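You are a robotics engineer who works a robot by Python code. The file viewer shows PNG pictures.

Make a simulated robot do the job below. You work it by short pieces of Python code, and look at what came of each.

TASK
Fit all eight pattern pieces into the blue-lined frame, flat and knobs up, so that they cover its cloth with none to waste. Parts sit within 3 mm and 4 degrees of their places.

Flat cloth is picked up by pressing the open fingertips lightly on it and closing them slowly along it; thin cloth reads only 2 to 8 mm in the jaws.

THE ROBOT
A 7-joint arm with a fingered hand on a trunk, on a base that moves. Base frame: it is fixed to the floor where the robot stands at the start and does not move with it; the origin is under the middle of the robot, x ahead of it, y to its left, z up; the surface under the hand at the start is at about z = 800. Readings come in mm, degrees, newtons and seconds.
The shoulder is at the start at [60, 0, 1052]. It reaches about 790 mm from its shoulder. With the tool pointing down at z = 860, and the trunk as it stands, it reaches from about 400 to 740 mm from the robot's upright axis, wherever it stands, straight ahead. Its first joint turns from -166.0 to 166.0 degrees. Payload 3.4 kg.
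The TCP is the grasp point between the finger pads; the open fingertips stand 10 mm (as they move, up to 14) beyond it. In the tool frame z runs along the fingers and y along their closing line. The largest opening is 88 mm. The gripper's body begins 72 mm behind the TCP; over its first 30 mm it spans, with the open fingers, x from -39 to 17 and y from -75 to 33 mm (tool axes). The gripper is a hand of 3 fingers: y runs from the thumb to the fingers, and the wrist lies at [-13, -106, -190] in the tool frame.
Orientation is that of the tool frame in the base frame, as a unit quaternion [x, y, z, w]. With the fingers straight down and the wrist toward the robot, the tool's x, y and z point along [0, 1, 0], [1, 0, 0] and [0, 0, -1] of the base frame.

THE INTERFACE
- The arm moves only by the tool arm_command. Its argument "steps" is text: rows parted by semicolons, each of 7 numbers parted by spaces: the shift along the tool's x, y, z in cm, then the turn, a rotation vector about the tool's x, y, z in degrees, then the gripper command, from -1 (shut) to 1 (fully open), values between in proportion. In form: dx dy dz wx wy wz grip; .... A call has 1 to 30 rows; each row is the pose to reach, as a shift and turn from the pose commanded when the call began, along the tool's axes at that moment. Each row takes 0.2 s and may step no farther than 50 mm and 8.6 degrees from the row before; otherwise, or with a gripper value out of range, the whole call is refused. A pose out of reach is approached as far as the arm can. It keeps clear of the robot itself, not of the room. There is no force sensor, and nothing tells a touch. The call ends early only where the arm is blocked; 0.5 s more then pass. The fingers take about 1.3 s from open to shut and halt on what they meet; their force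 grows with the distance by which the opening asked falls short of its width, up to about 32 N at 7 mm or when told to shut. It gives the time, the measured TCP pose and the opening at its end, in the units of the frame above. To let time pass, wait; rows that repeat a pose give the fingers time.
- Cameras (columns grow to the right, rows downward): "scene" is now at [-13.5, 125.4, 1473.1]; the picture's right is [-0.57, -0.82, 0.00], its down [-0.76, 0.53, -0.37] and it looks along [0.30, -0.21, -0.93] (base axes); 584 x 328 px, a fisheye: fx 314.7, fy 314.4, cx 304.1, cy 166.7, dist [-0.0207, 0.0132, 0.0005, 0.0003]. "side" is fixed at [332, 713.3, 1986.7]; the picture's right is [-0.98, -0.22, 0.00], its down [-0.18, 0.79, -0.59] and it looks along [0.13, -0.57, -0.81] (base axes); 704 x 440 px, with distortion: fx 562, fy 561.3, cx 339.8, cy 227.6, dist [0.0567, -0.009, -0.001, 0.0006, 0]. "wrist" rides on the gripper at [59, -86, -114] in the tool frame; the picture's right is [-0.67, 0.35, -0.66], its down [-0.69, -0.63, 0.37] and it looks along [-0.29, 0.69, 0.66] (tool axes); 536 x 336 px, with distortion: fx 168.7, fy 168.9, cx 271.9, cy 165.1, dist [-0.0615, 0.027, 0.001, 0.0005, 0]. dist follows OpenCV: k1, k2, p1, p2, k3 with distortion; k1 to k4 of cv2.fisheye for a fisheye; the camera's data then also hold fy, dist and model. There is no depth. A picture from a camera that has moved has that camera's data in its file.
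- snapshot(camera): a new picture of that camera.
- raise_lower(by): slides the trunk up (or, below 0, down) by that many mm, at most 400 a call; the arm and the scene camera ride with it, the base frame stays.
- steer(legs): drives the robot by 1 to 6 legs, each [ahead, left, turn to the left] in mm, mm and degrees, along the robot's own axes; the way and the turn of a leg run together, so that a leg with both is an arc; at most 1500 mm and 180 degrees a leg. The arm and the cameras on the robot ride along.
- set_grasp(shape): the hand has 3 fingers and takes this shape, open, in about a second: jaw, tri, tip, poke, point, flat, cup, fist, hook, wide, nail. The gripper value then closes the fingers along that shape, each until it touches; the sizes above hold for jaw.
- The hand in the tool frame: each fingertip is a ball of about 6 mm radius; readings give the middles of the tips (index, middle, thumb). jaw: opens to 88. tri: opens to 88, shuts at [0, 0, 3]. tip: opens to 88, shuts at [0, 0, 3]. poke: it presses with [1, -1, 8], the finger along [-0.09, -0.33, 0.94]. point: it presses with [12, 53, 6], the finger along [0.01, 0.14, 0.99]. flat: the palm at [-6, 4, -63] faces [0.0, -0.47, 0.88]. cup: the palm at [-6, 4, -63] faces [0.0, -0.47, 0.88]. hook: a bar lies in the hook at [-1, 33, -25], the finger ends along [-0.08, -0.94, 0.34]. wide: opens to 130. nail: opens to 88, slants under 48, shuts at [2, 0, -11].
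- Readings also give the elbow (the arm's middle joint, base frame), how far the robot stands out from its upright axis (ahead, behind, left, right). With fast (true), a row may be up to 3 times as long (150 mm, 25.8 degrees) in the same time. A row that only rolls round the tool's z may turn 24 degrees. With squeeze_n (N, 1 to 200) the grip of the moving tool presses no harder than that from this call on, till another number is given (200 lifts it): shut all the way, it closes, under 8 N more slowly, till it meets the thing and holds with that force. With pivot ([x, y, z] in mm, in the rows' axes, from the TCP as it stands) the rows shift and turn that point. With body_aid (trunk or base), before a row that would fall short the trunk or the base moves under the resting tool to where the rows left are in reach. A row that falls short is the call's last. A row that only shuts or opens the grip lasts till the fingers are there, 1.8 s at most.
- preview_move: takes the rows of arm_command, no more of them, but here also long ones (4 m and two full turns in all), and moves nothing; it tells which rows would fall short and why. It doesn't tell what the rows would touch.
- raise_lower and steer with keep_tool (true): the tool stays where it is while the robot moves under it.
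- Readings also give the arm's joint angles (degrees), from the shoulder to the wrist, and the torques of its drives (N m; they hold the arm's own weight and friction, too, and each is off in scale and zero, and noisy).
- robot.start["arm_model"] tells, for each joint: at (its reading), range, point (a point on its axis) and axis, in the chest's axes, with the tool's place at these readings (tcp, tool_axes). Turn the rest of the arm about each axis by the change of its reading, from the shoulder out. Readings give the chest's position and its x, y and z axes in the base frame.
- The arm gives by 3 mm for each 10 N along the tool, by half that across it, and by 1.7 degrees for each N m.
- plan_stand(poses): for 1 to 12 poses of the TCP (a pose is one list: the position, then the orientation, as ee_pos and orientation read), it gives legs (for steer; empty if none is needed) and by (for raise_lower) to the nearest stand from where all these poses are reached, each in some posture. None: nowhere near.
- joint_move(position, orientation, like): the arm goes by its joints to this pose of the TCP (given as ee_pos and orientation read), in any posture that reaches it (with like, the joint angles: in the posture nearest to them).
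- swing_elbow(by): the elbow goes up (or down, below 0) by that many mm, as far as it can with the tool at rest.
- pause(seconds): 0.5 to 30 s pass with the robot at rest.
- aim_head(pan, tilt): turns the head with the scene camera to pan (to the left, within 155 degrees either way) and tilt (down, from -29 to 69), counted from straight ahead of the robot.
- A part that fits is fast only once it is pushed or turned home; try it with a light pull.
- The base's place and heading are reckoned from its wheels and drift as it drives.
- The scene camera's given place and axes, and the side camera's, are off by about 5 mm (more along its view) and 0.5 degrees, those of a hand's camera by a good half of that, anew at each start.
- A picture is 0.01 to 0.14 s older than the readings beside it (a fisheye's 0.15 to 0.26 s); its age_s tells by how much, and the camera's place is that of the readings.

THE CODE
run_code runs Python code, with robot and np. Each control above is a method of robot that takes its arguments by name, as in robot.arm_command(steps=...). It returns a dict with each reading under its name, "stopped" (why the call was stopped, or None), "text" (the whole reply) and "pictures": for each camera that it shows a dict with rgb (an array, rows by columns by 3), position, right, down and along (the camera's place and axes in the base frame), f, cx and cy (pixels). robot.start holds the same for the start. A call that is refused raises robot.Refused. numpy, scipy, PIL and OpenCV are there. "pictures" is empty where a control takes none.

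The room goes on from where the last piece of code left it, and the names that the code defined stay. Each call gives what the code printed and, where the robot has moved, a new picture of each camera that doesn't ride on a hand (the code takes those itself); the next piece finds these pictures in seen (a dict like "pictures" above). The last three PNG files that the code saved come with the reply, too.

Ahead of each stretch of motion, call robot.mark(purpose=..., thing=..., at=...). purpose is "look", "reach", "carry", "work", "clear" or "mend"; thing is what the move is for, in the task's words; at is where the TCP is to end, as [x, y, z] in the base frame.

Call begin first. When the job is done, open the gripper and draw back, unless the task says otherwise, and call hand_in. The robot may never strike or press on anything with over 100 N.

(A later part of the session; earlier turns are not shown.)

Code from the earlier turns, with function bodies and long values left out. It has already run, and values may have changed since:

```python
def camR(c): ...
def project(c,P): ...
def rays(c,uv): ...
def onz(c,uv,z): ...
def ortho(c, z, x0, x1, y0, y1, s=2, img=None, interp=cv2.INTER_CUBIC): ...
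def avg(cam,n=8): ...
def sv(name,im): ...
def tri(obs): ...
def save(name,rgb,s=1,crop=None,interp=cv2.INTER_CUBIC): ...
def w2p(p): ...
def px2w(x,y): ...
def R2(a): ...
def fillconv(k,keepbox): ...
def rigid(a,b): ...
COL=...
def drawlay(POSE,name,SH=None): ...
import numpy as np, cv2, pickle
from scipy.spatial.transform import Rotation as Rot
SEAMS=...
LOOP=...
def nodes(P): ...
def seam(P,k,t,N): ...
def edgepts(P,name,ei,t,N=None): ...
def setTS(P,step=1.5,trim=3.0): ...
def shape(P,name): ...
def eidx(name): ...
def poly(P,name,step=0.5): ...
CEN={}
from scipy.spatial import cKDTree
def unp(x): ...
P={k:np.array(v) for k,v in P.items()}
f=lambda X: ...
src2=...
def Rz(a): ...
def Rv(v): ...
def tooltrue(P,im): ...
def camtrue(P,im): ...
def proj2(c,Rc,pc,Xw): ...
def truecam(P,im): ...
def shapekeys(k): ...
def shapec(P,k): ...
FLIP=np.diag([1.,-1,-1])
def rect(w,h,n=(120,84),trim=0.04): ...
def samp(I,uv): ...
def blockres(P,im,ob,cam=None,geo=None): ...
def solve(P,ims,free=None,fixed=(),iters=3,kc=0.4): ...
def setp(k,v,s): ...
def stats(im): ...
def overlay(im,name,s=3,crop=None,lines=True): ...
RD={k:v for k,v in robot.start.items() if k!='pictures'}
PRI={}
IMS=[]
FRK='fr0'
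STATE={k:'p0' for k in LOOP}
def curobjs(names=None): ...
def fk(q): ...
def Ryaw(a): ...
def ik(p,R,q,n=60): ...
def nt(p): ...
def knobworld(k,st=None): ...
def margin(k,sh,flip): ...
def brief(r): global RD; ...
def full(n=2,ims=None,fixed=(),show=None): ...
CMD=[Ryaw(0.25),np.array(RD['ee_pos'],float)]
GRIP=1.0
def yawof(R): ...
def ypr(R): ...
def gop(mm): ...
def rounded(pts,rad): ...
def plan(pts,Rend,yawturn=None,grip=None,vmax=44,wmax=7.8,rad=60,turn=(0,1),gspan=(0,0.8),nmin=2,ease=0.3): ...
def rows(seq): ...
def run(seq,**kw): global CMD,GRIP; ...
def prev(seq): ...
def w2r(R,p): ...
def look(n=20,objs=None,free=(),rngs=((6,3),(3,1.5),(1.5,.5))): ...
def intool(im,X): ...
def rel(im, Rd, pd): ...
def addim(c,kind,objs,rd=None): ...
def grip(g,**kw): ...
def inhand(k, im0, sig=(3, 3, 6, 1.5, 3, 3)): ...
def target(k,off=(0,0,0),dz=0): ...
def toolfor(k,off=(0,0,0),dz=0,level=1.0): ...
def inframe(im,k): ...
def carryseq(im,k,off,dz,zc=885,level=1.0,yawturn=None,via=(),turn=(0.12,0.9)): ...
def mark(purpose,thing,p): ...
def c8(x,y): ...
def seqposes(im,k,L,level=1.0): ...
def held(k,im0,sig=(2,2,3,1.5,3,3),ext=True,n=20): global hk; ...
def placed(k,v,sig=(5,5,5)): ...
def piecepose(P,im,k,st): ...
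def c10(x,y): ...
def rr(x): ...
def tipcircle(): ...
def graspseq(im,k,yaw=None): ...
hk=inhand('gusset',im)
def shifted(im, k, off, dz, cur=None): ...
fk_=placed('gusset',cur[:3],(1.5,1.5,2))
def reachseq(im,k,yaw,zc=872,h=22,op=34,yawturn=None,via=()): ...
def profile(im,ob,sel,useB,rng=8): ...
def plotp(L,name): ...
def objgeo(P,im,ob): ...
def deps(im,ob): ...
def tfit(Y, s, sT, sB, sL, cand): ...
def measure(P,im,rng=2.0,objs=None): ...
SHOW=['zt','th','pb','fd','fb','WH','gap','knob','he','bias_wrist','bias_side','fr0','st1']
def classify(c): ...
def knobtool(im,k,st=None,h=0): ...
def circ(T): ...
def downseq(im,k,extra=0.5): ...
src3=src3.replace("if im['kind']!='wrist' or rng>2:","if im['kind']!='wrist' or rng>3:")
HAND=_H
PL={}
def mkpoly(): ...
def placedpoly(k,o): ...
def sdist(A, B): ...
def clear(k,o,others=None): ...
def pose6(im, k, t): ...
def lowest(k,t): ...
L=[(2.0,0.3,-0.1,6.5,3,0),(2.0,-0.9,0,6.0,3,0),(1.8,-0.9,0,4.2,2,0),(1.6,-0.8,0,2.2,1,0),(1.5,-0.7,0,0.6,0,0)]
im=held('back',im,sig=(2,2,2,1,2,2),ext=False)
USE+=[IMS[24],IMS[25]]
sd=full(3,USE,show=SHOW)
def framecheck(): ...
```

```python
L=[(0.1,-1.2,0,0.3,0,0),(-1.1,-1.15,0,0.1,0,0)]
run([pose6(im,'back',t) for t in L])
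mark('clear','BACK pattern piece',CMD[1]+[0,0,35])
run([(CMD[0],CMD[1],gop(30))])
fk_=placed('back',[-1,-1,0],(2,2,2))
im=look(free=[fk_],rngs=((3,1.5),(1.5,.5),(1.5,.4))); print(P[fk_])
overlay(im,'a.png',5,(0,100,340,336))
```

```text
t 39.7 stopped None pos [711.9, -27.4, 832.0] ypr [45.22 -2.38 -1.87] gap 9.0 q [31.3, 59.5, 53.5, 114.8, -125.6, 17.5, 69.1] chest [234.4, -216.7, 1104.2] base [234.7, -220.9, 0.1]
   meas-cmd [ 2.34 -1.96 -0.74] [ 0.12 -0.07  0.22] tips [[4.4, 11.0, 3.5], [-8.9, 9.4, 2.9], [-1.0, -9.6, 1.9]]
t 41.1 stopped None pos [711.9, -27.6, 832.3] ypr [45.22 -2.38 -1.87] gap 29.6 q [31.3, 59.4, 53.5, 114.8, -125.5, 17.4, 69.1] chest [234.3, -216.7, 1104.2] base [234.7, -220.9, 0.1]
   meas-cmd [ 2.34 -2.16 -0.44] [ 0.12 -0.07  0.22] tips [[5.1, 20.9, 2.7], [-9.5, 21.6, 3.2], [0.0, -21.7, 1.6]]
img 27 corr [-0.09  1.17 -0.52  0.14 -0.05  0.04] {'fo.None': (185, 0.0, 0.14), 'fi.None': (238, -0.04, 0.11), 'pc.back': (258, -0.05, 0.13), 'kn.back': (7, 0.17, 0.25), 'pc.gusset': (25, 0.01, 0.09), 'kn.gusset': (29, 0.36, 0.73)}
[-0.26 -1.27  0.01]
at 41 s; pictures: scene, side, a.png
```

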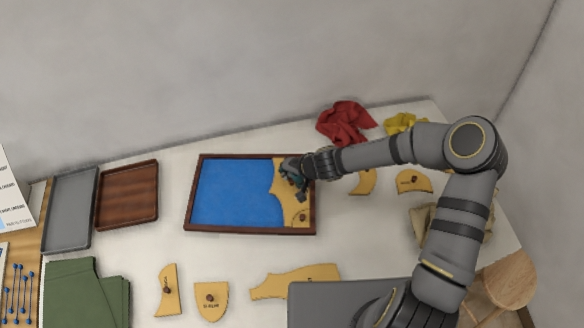

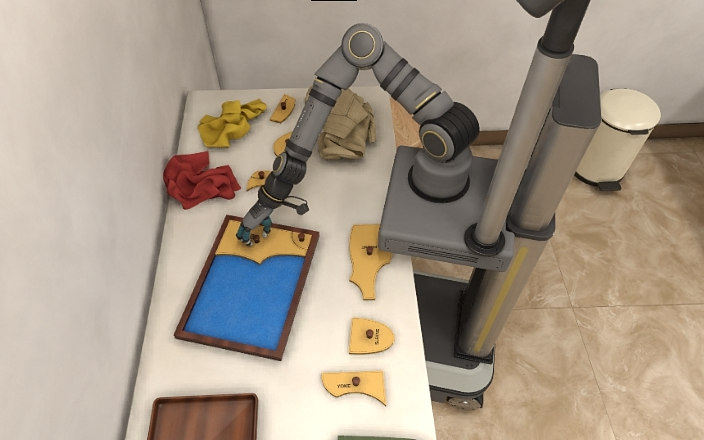

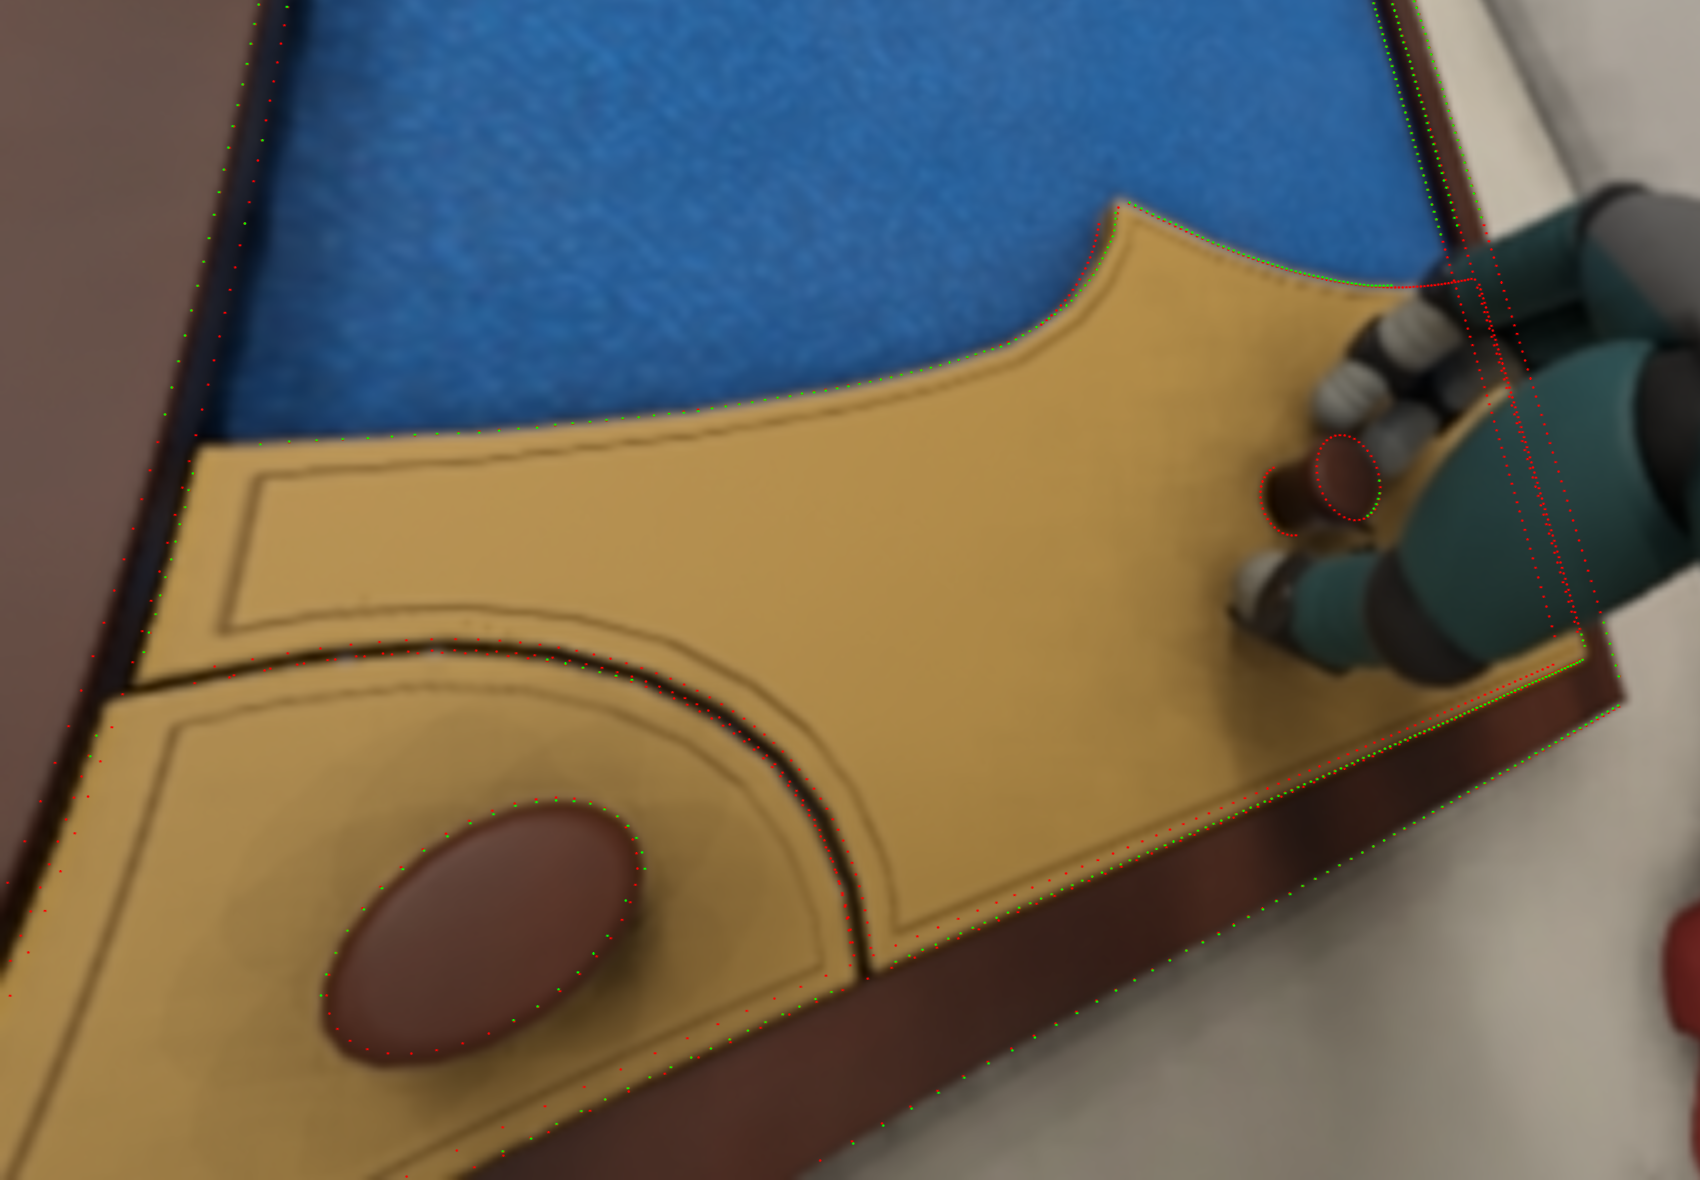

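```python
USE+=[im]
# the wall's top edge is the true wall; its foot is hidden in shade
src3=src3.replace("T=np.c_[X-o*N,np.full(len(X),fd[1])]; B=np.c_[X,np.full(len(X),zb)]","T=np.c_[X-o*N*(ty=='fo'),np.full(len(X),fd[1])]; B=np.c_[X+o*N*(ty=='fi'),np.full(len(X),zb)]")
_H=HAND.copy(); exec(src3); HAND=_H
o=P['fb'][0]; P['WH']=P['WH']+2*o; P['fd']=P['fd']-[o,0,0]; P['gap']=P['gap']+[0,o]
def levelrel(im,Rd,pd): return rel(im,Rd,pd)
seq=reachseq(im,'cuff',12,zc=884); prev(seq)
mark('reach','cuff pattern piece',seq[-1][1]-[0,0,22]); run(seq)
im=look(); USE+=[im]; sd=full(2,USE,show=SHOW); print('knob in tool',knobtool(im,'cuff'),{k:P[STATE[k]+'_'+k] for k in('gusset','back')})
overlay(im,'a.png',3)
```

```text
17 every row is in reach
fingertips at the last pose, as now bent (base frame): [[805.0, -515.0, 839.0], [808.0, -529.0, 839.0], [764.0, -529.0, 840.0]]
t 45.6 stopped None pos [786.8, -524.6, 841.1] ypr [12.18  0.02 -0.16] gap 33.8 q [40.4, 63.9, -2.0, 62.8, -129.0, -40.6, 91.0] chest [234.3, -217.5, 1103.8] base [234.7, -220.9, 0.1]
   meas-cmd [ 3.22 -1.19 -1.64] [-0.   -0.06  0.28] tips [[5.1, 23.4, 2.7], [-10.0, 22.0, 3.6], [0.1, -23.3, 1.9]]
img 28 corr [ 0.15 -0.3  -0.49  0.22  0.24  0.39] {'pc.hood': (136, 0.13, 0.33), 'kn.hood': (21, 0.16, 0.34), 'pc.cuff': (177, -0.02, 0.26), 'kn.cuff': (11, -0.23, 1.65)}
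zt [798.26] [0.36]
th [7.32] [0.05]
pb [-0.19] [0.03]
fd [14.33 18.83 12.16] [0.07 0.12 0.12]
fb [0.68 0.24] [0.06 0.06]
WH [320.77 220.45] [0.38 0.27]
gap [1.06 0.79] [0.06 0.1 ]
knob [ 6.89  7.95 17.43] [0.2  0.04 0.1 ]
he [ 2.47 -1.45 -2.68 -0.02 -0.06  0.12] [0.33 0.34 0.25 0.03 0.03 0.08]
bias_wrist [ 0.07 -0.02] [0.02 0.02]
bias_side [0.07 0.08] [0.04 0.04]
fr0 [691.59  82.68  89.58] [0.98 1.07 0.11]
st1 [-1.73 -1.18 -0.16] [1.01 1.06 0.1 ]
knob in tool [-0.43 -0.09 36.  ] {'gusset': array([-0.35, -0.5 ,  0.1 ]), 'back': array([-0.23, -1.28,  0.01])}
at 46 s; pictures: scene, side, a.png
```

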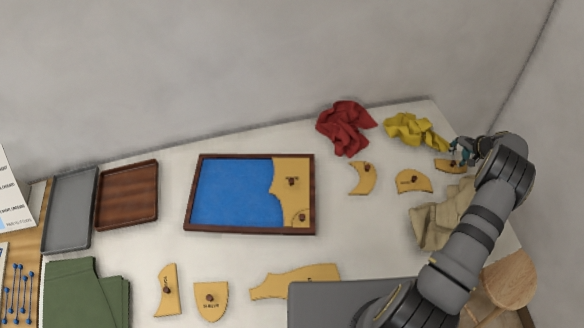

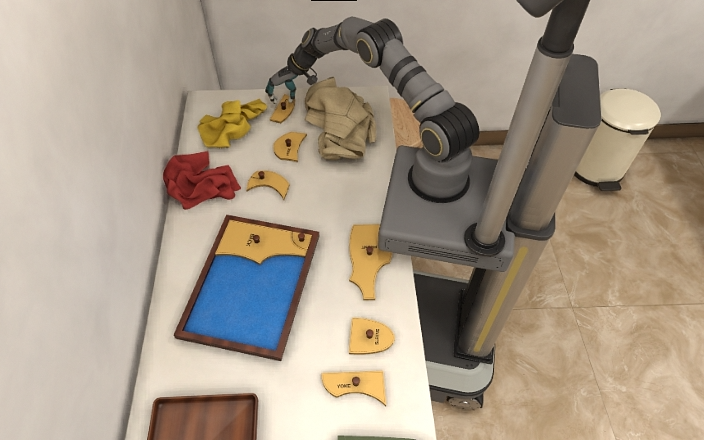

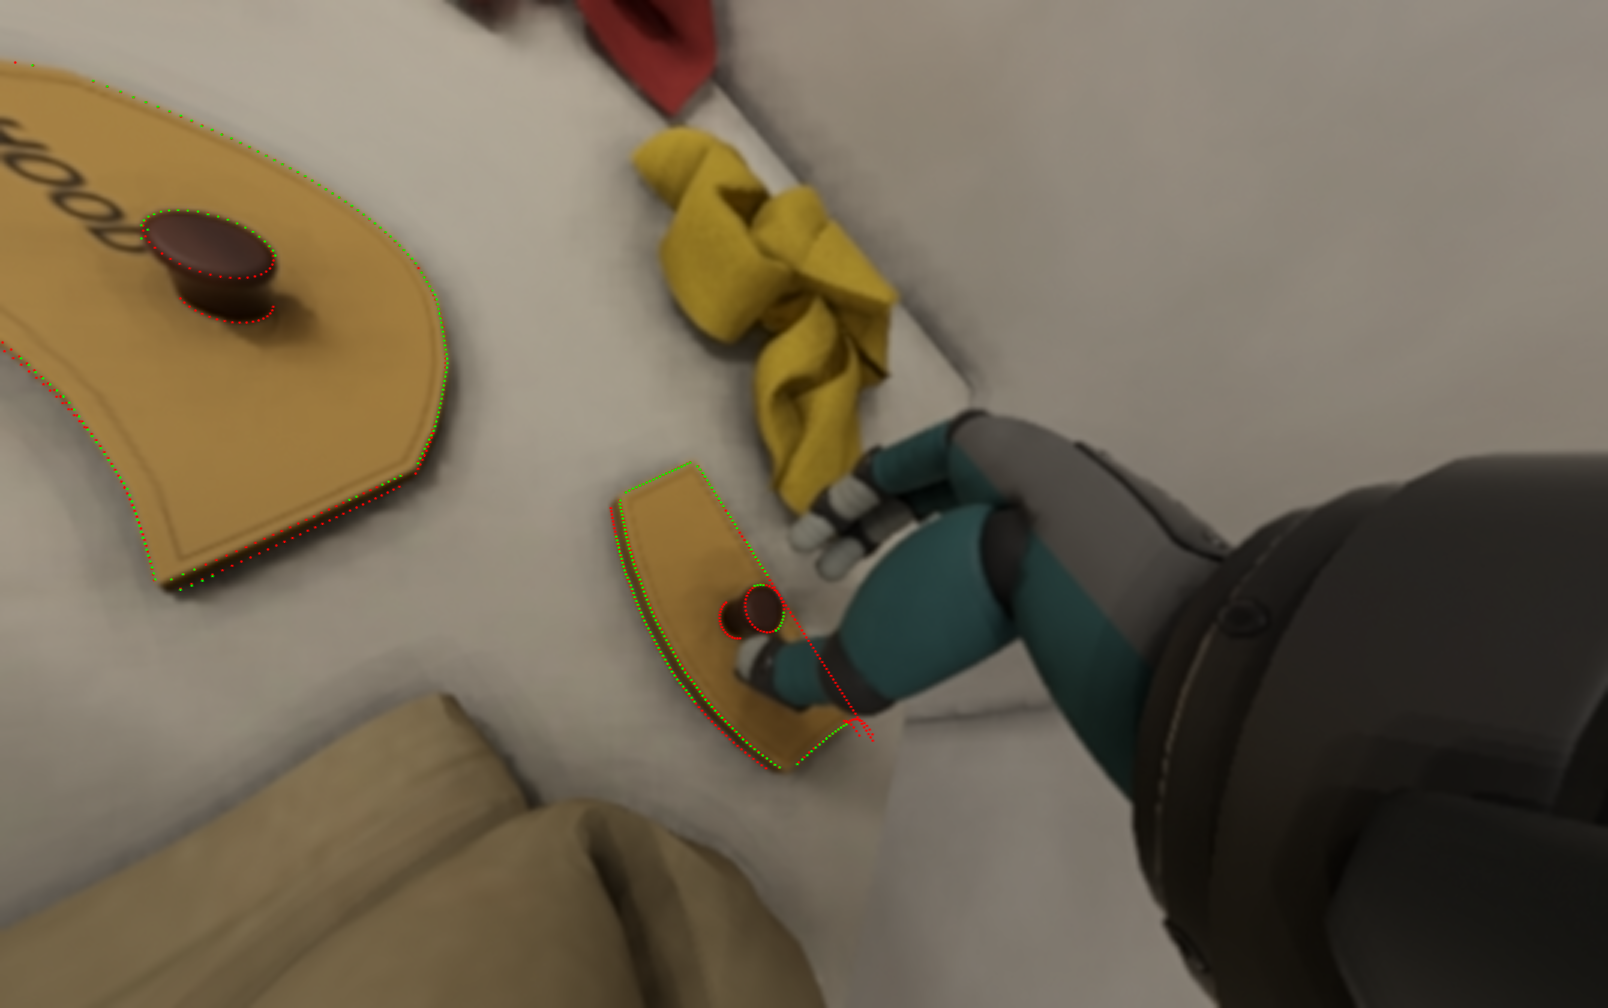

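```python
GOFF=np.array([0.3,0.3,14.0])
seq=downseq(im,'cuff',0.3); seq+=[(seq[-1][0],seq[-1][1],GRIP)]*0+[(seq[-1][0],seq[-1][1],-1)]
run(seq,squeeze_n=5); print(circ(RD['fingertips']))
def grabbed(k,im0,n=12):
    # the piece is still on the table; start its held state from the commanded change of the tool
    global hk
    w=addim(avg('wrist',n),'wrist',[]); kk='im%d'%w['id']; P[kk]=P['im%d'%im0['id']].copy()
    hk=inhand(k,w,(3,3,3,1.0,1,1)); w['objs']=curobjs()
    for rng,kc in ((4,2),(2.5,1),(1.5,.5),(1.5,.4)): measure(P,w,rng); solve(P,[w],free=[kk,hk],kc=kc)
    print('img',w['id'],P[kk],stats(w),'\nheld',P[hk],'knob in tool',knobtool(w,k,h=10)); return w
im=grabbed('cuff',im); overlay(im,'a.png',3)
mkpoly()
def drawlayout(name):
    I=np.zeros((1000,1400,3),np.uint8); f=lambda X:(np.stack([700-X[:,0]*4,500+X[:,1]*4],-1)*16).astype(np.int32); w,h=P['WH']/2
    cv2.polylines(I,[f(np.array([[-w,-h],[w,-h],[w,h],[-w,h]]))],True,(255,255,255),1,cv2.LINE_AA,4)
    for k in LOOP: cv2.polylines(I,[f(placedpoly(k,P[STATE[k]+'_'+k] if STATE[k][0]=='f' else (0,0,0)))],True,COL[k],1,cv2.LINE_AA,4)
    sv(name,I)
drawlayout('b.png'); print({k:P[k] for k in list(SEAMS)+['nw','nj']})
```

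```text
t 48.6 stopped None pos [784.2, -524.3, 821.0] ypr [12.18  0.02 -0.16] gap 5.7 q [40.8, 66.8, -1.6, 61.5, -127.9, -39.5, 89.2] chest [234.3, -217.5, 1103.8] base [234.7, -220.9, 0.1]
   meas-cmd [ 0.83 -0.09 -0.04] [ 0.   -0.09  0.28] tips [[6.0, 10.7, 2.8], [-9.9, 6.7, 3.9], [0.2, -11.0, 2.5]]
(array([0.07, 0.66]), np.float64(11.7))
img 29 [-0.16  0.18  0.02  0.09  0.03  0.09] {'pc.hood': (127, 0.02, 0.26), 'kn.hood': (21, -0.0, 0.18), 'pc.cuff': (210, 0.02, 0.1)} 
held [ -0.11  -2.95 -17.33  15.28   1.27  -0.21] knob in tool [-0.06  1.13  5.23]
{'s12': array([13.96, 12.58,  9.77,  1.68, -0.03, -0.04, -0.04]), 's23': array([ 30.9 ,  17.4 , -14.63,  -7.45,   0.11,  -0.26,  -0.  ]), 's24': array([-32.76, -18.92, -14.9 ,  -0.83,  -0.03,   0.14,  -0.01]), 's56': array([21.34, 21.45, -3.85,  4.02,  0.14,  0.06,  0.02]), 's78': array([-14.32, -12.63,   4.25,  -0.67,  -0.07,   0.06,   0.05]), 's8a': array([-15.81,  -1.77,  18.51,   5.02,  -0.3 ,   0.  ,  -0.1 ]), 'sac': array([ 2.43,  2.06, 16.19, -8.3 ,  0.11,  0.06, -0.03]), 'sce': array([ 6.94, 22.29, 13.09,  3.48,  0.95,  0.  ,  0.09]), 's89': array([27.95, 21.91,  1.01,  1.09,  0.14,  0.02,  0.02]), 'sab': array([ 50.02,  44.43, -12.27,   3.75,  -0.26,   0.1 ,   0.21]), 'scd': array([20.87, 10.36, 11.26, 12.48,  0.01, -0.04, -0.04]), 'nw': array([ -51.57,   25.06,  -94.1 ,   -6.17, -115.32,   23.64,   58.36,   31.15,  -26.63,  -74.33]), 'nj': array([-48.11,   7.94,  55.75,  55.95,  50.77, -17.68,  49.76, -70.15])}
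at 49 s; pictures: scene, side, a.png, b.png
```

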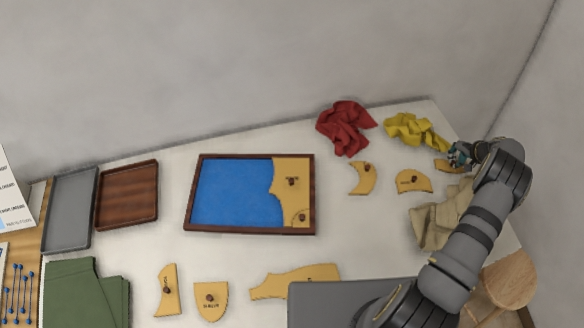

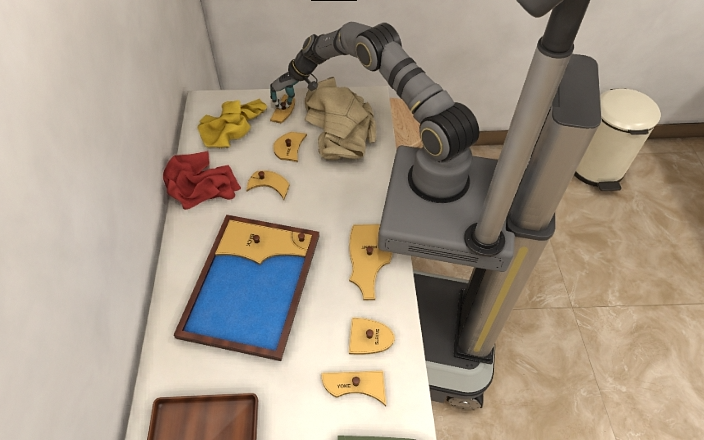

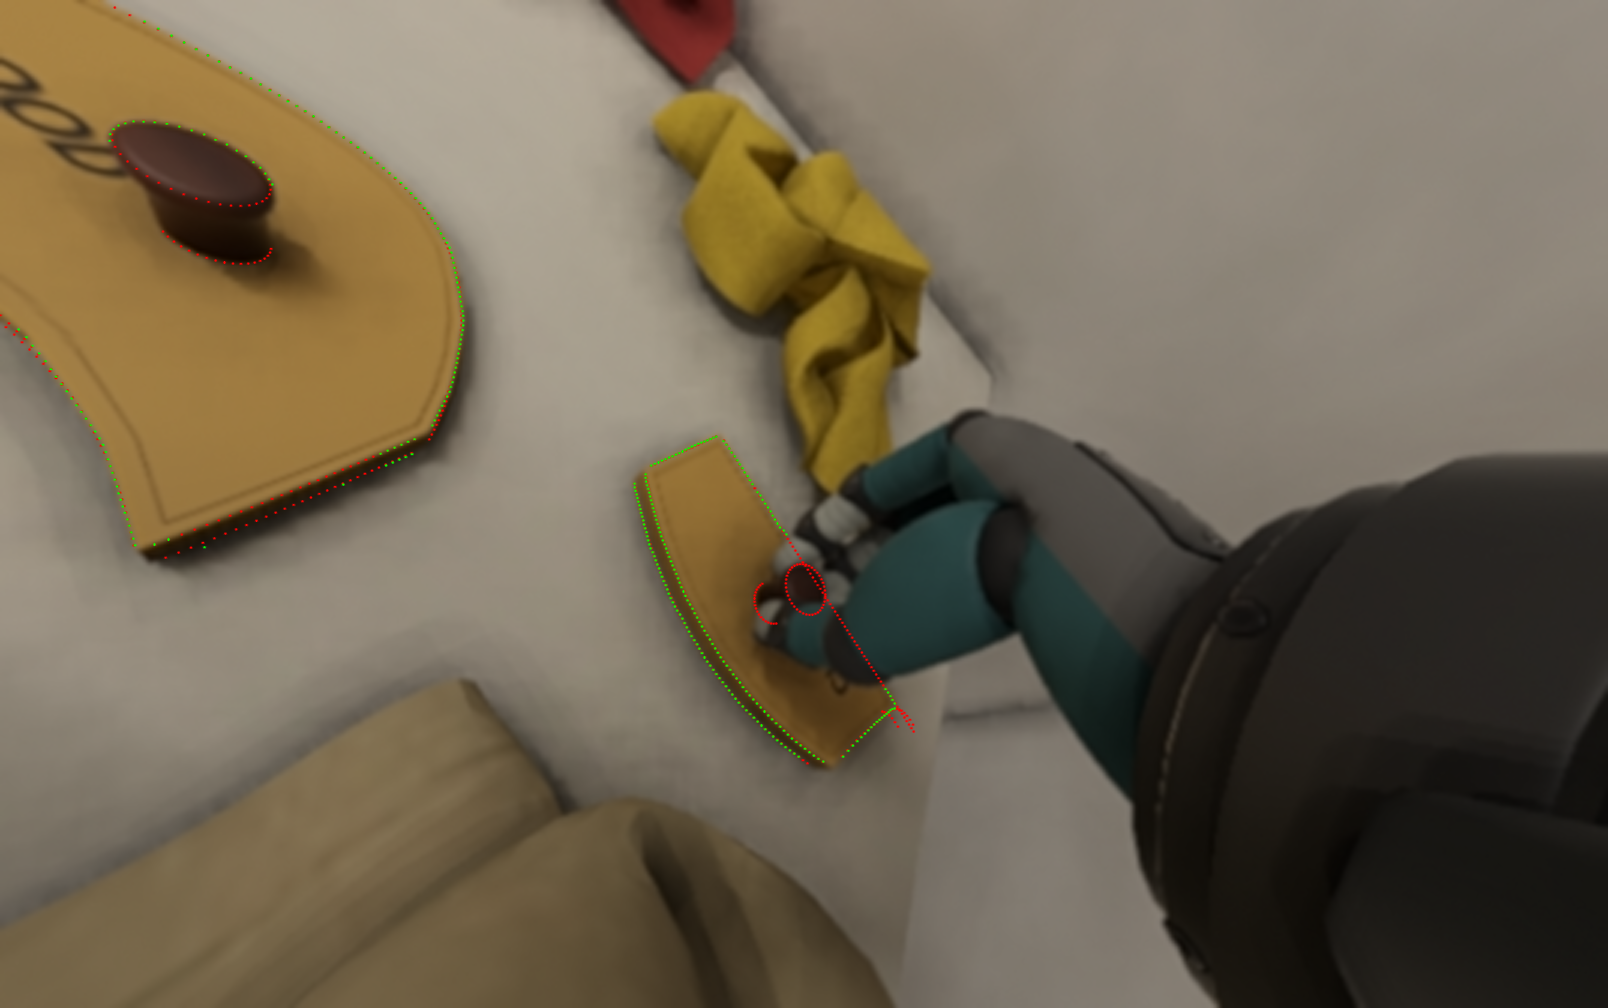

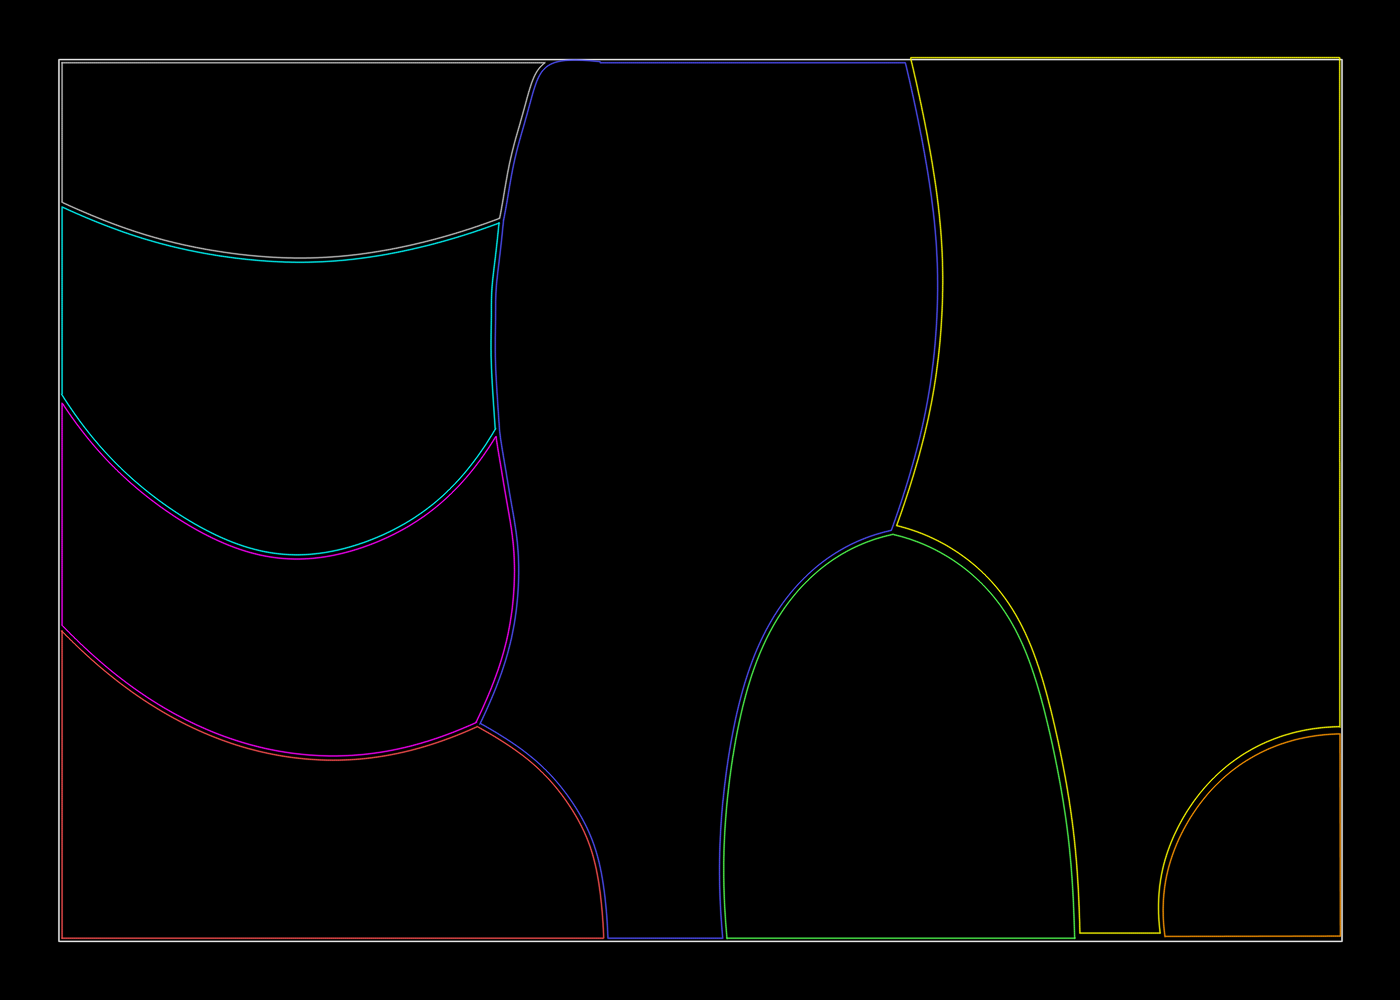

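```python
P['nw'][1]=39.5; setp('sce',[1.2,1.7,0,0,0,0,0],[2,2,1,1,.1,.05,.05]); PRI['nw'][0][1]=39.5; PRI['nw'][1][1]=1.5
for k in ('s12','sac','scd','s89'):
    PRI[k][0][2:4]=0; PRI[k][1][2:4]=2
USE+=[im]
for i in USE: measure(P,i,3 if i['kind']=='wrist' else 2)
solve(P,USE,kc=1,iters=2); sd=full(2,USE,show=SHOW); mkpoly()
print({k:P[k] for k in ['sce','nw','nj']},stats(im))
seq=carryseq(im,'cuff',(-2.5,2.5,0),17,zc=888,level=0); prev(seq)
for a,b,g in seq[::2]: print(b,round(yawof(a),1))
```

```text
zt [798.17] [0.34]
th [7.31] [0.04]
pb [-0.2] [0.02]
fd [14.31 18.85 12.19] [0.07 0.12 0.12]
fb [0.71 0.23] [0.05 0.06]
WH [320.92 220.57] [0.36 0.26]
gap [1.06 0.87] [0.06 0.1 ]
knob [ 6.73  8.26 17.1 ] [0.21 0.03 0.09]
he [ 2.51 -1.47 -2.65 -0.02 -0.06  0.12] [0.32 0.32 0.25 0.03 0.03 0.07]
bias_wrist [ 0.08 -0.01] [0.02 0.02]
bias_side [0.07 0.08] [0.04 0.04]
fr0 [691.72  82.85  89.57] [0.96 1.05 0.11]
st1 [-1.64 -1.08 -0.17] [1.   1.03 0.1 ]
{'sce': array([ 1.55,  0.88, -0.2 ,  0.1 , -0.03, -0.04, -0.04]), 'nw': array([ -51.43,   39.81,  -94.12,   -6.22, -115.33,   23.51,   58.34,   31.08,  -26.89,  -74.46]), 'nj': array([-48.04,   7.86,  55.71,  55.97,  50.77, -17.74,  49.63, -70.3 ])} {'pc.hood': (122, 0.03, 0.23), 'kn.hood': (21, 0.06, 0.19), 'pc.cuff': (217, 0.01, 0.11)}
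22 would fall short: row 20, 21, 22 (row 20: joint 7 at its end (1 is at the shoulder); short by 18.0 mm and 0.0 degrees; another posture of the arm reaches the last pose; with body_aid the robot looks for a place from which the rows are in reach)
fingertips at the last pose, as now bent (base frame): [[784.0, 193.0, 845.0], [786.0, 177.0, 844.0], [766.0, 181.0, 846.0]]
[ 783.37 -524.21  827.61] 11.9
[ 783.29 -516.98  871.83] 11.9
[ 782.43 -439.95  888.  ] 12.4
[ 781.46 -353.51  888.  ] 13.0
[ 780.5  -267.07  888.  ] 13.6
[ 779.53 -180.63  888.  ] 14.2
[778.57 -94.19 888.  ] 14.8
[777.6   -7.75 888.  ] 15.4
[776.64  78.69 888.  ] 16.0
[775.73 160.16 886.18] 16.5
[775.44 185.45 855.45] 16.6
at 49 s; pictures: scene, side
```

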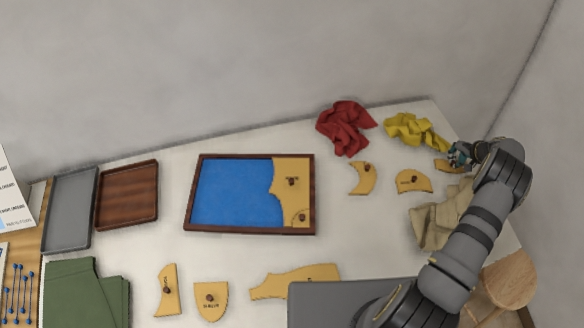

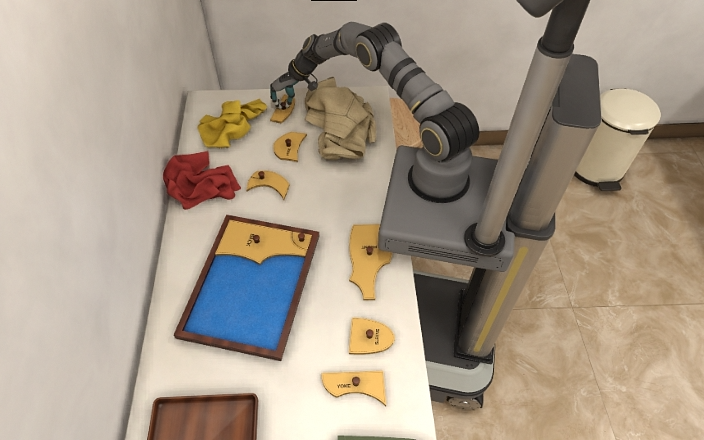

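```python
def simq(seq,show=3):
    q=np.array(RD['joint angles'],float); ch=np.array(RD['chest position']); A=np.array(RD['chest axes']).T; R0,p0=CMD; out=[]
    for R,p,g in seq:
        for f in np.linspace(0,1,5)[1:]:
            Rm=R0@Rv(Rot.from_matrix(R0.T@R).as_rotvec(degrees=True)*f); pm=p0+(p-p0)*f
            for i in range(4):
                Rc,pc,ax,pt=fk(q); e=np.r_[(A.T@(pm-ch)-pc)/300,Rot.from_matrix(A.T@Rm@Rc.T).as_rotvec()]
                J=np.vstack([np.cross(ax,pc-pt).T/300,ax.T]); q=q+np.degrees(J.T@np.linalg.solve(J@J.T+1e-4*np.eye(6),e))
        R0,p0=R,p; out.append(q.copy())
    for q in out[::-1][::show][::-1]: print('   ',q.round(0))
for vx in (740,700,660):
    seq=carryseq(im,'cuff',(-2.5,2.5,0),17,zc=885,level=0)
    R,p=seq[-1][:2]; a=CMD[1].copy(); a[2]=885; b=p.copy(); b[2]=885
    t=np.linspace(0,1,9)[1:-1]; via=[a+(b-a)*u+[(vx-780)*4*u*(1-u),0,0] for u in t]
    seq=carryseq(im,'cuff',(-2.5,2.5,0),17,zc=885,level=0,via=via); print(vx); prev(seq); simq(seq,4)
```

```text
740
22 every row is in reach
fingertips at the last pose, as now bent (base frame): [[784.0, 193.0, 845.0], [786.0, 177.0, 844.0], [766.0, 181.0, 846.0]]
    [  40.   62.   -2.   64. -129.  -41.   91.]
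    [  35.   39.    5.  100. -121.  -25.   85.]
    [  46.   36.   43.  119. -103.    6.   70.]
    [  26.   47.   53.  113. -106.   30.   86.]
    [ -3.  63.  54.  82. -96.  46.  77.]
    [-18.  76.  52.  59. -95.  48.  71.]
700
23 every row is in reach
fingertips at the last pose, as now bent (base frame): [[784.0, 193.0, 845.0], [786.0, 177.0, 844.0], [766.0, 181.0, 846.0]]
    [  39.   57.   -3.   69. -129.  -41.   92.]
    [  39.   33.   11.  111. -114.  -20.   76.]
    [ 16.  23.  12. 129. -47. -10.  29.]
    [-39.  29. -17. 120.  -8.  -4.  20.]
    [-56.  50. -23.  84.   0.  16.  30.]
    [-55.  67. -23.  59.   2.  24.  34.]
660
23 every row is in reach
fingertips at the last pose, as now bent (base frame): [[784.0, 193.0, 845.0], [786.0, 177.0, 844.0], [766.0, 181.0, 846.0]]
    [  40.   57.   -3.   69. -129.  -41.   92.]
    [  44.   30.   13.  116. -110.  -20.   69.]
    [ 20.  18.  15. 138. -38. -13.  18.]
    [-43.  25. -17. 126.  19.  -7.  -4.]
    [-67.  53. -37.  86.  30.  16.   8.]
    [-63.  71. -39.  59.  31.  26.  18.]
at 49 s; pictures: scene, side
```

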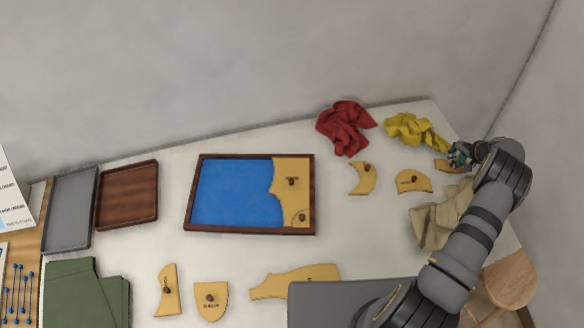

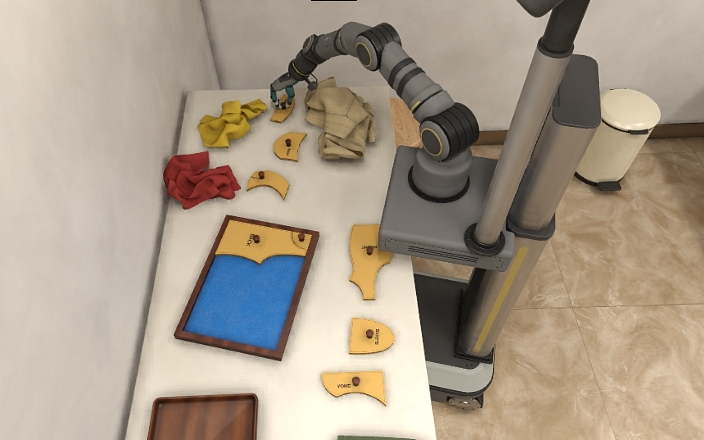

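```python
def bow(a,b,d,z,n=7):
    a=np.array(a,float); b=np.array(b,float); a[2]=b[2]=z
    return [a+(b-a)*u+np.array(d)*4*u*(1-u) for u in np.linspace(0,1,n+2)[1:-1]]
seq=carryseq(im,'cuff',(-2.5,2.5,0),17,zc=888,level=0,via=bow(CMD[1],p,[-90,0,0],888)); prev(seq)
mark('carry','cuff pattern piece',seq[-1][1]-[0,0,17]); run(seq); print(circ(RD['fingertips']))
im=held('cuff',im,sig=(3,3,3,2,4,4),ext=False); print('knob in tool',knobtool(im,'cuff',h=10))
overlay(im,'a.png',3)
```

```text
23 every row is in reach
fingertips at the last pose, as now bent (base frame): [[784.0, 193.0, 845.0], [786.0, 177.0, 844.0], [766.0, 181.0, 846.0]]
t 54.4 stopped None pos [777.0, 185.3, 848.3] ypr [16.58  0.    0.  ] gap 5.0 q [-57.1, 68.3, -27.6, 59.3, 10.7, 23.6, 28.5] chest [235.3, -217.0, 1106.4] base [234.7, -220.9, 0.1]
   meas-cmd [ 1.56 -0.15 -1.17] [ 0.11 -0.15  0.03] tips [[4.6, 9.9, 2.9], [-9.5, 6.2, 4.3], [-0.1, -10.8, 3.1]]
(array([-0.38,  0.15]), np.float64(10.9))
img 30 corr [-1.8  -0.24 -1.65 -0.13 -0.02 -0.01] {'fo.None': (116, -0.15, 0.23), 'fi.None': (111, -0.03, 0.08), 'pc.back': (93, 0.07, 0.16), 'pc.cuff': (178, 0.04, 0.43)}
held [  0.47  -0.93 -13.02  11.5   -3.05  -5.87] in frame [-1.99  3.4   3.81 17.6  -1.15 -6.41]
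knob in tool [-0.61 -1.88  1.69]
at 54 s; pictures: scene, side, a.png
```

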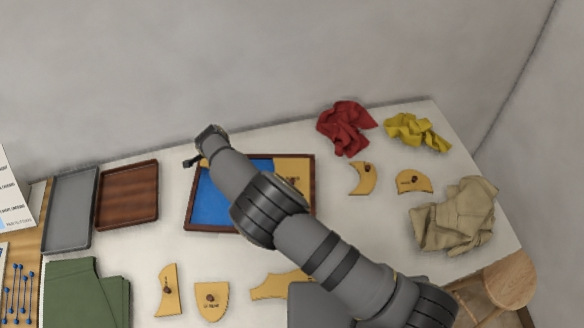

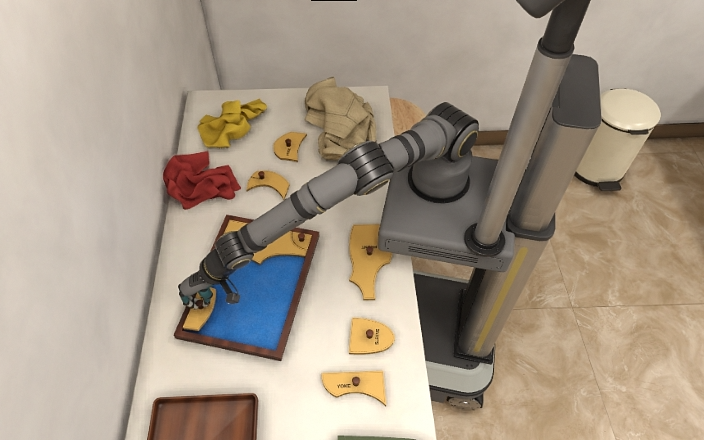

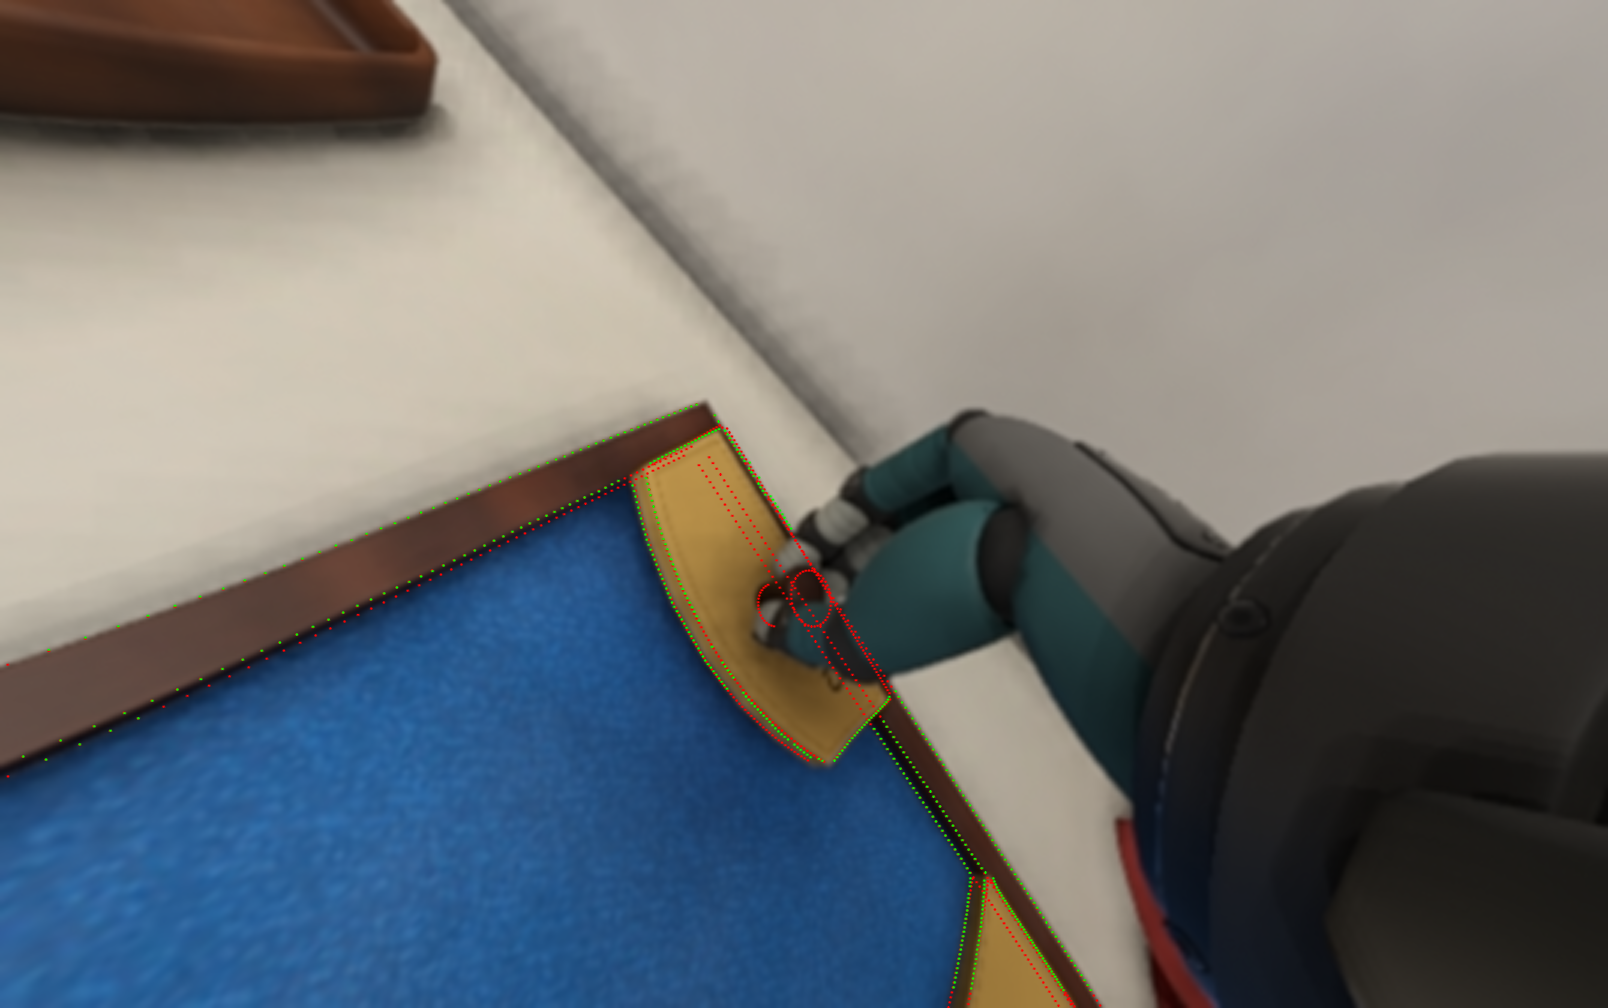

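```python
EXTRA={}
s_=src2[src2.index('def solve('):src2.index('def setp(')]
s_=s_.replace("        C=np.linalg.inv(H)","""        for k in keys:
            if k in EXTRA:
                r=EXTRA[k](); old=P[k]; J=[]
                for j in range(len(old)):
                    v=old.copy(); v[j]+=1e-3; P[k]=v; J.append((EXTRA[k]()-r)/1e-3)
                P[k]=old; J=np.array(J); i=off[k]+np.arange(len(old)); H[np.ix_(i,i)]+=J@J.T; g[i]+=J@r
        C=np.linalg.inv(H)""")
exec(s_)
def tipcon(key,k,tips,z0,sz=0.8):
    c=circ(tips)[0]+[0.5,0.4]
    def f():
        q=P[key]; X=FLIP@(Rv([q[4],q[5],0])@Rz(q[2])@np.r_[P['kn_'+k]-CEN[k],10]+[q[0],q[1],-q[3]])
        return np.r_[(X[:2]-c)/0.6,(X[2]-z0)/sz]
    EXTRA[key]=f
for j in (9,17,18,22,23,24,25,29):
    o=[o for o in IMS[j]['objs'] if o[0]=='pc' and o[2][0]=='h'][0]; a=knobtool(IMS[j],o[1],o[2],10); print(j,a[:2]-circ(IMS[j]['rd']['fingertips'])[0],a[2])
P[hk]=P['h0_cuff'].copy(); PRI[hk]=(P[hk].copy(),np.array([3,3,4,2,4,4.])); tipcon(hk,'cuff',RD['fingertips'],4.6)
for rng,kc in ((2.5,1),(1.5,.5),(1.5,.4),(1.2,.3)): measure(P,im,rng); sd=solve(P,[im],free=[hk,'im%d'%im['id']],kc=kc)
print(stats(im),P[hk],sd[hk],'\nin frame',inframe(im,'cuff'),knobtool(im,'cuff',h=10))
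overlay(im,'a.png',10,(195,125,315,265)); save('b.png',im['rgb']*1.2,10,(195,125,315,265))
```

```text
9 [ 1.43 -0.22] 3.518924875238375
17 [1.13 0.24] 2.1779153519150274
18 [0.56 0.47] 2.363334381704402
22 [0.92 0.61] 4.408307442905342
23 [ 0.4  -0.42] 3.6253962516870417
24 [ 0.52 -0.36] 3.5157858246004796
25 [1.28 0.11] 3.3017697471297645
29 [-0.11  0.1 ] 5.143726166435851
{'fo.None': (116, -0.15, 0.22), 'fi.None': (111, -0.02, 0.08), 'pc.back': (93, 0.06, 0.15), 'pc.cuff': (216, -0.0, 0.11)} [  0.77  -2.04 -15.01  14.33   2.38  -4.27] [0.07 0.14 0.22 0.2  0.22 0.25] 
in frame [-1.39  2.39  1.99 14.75  3.62 -3.31] [0.04 0.16 4.28]
at 54 s; pictures: a.png, b.png
```

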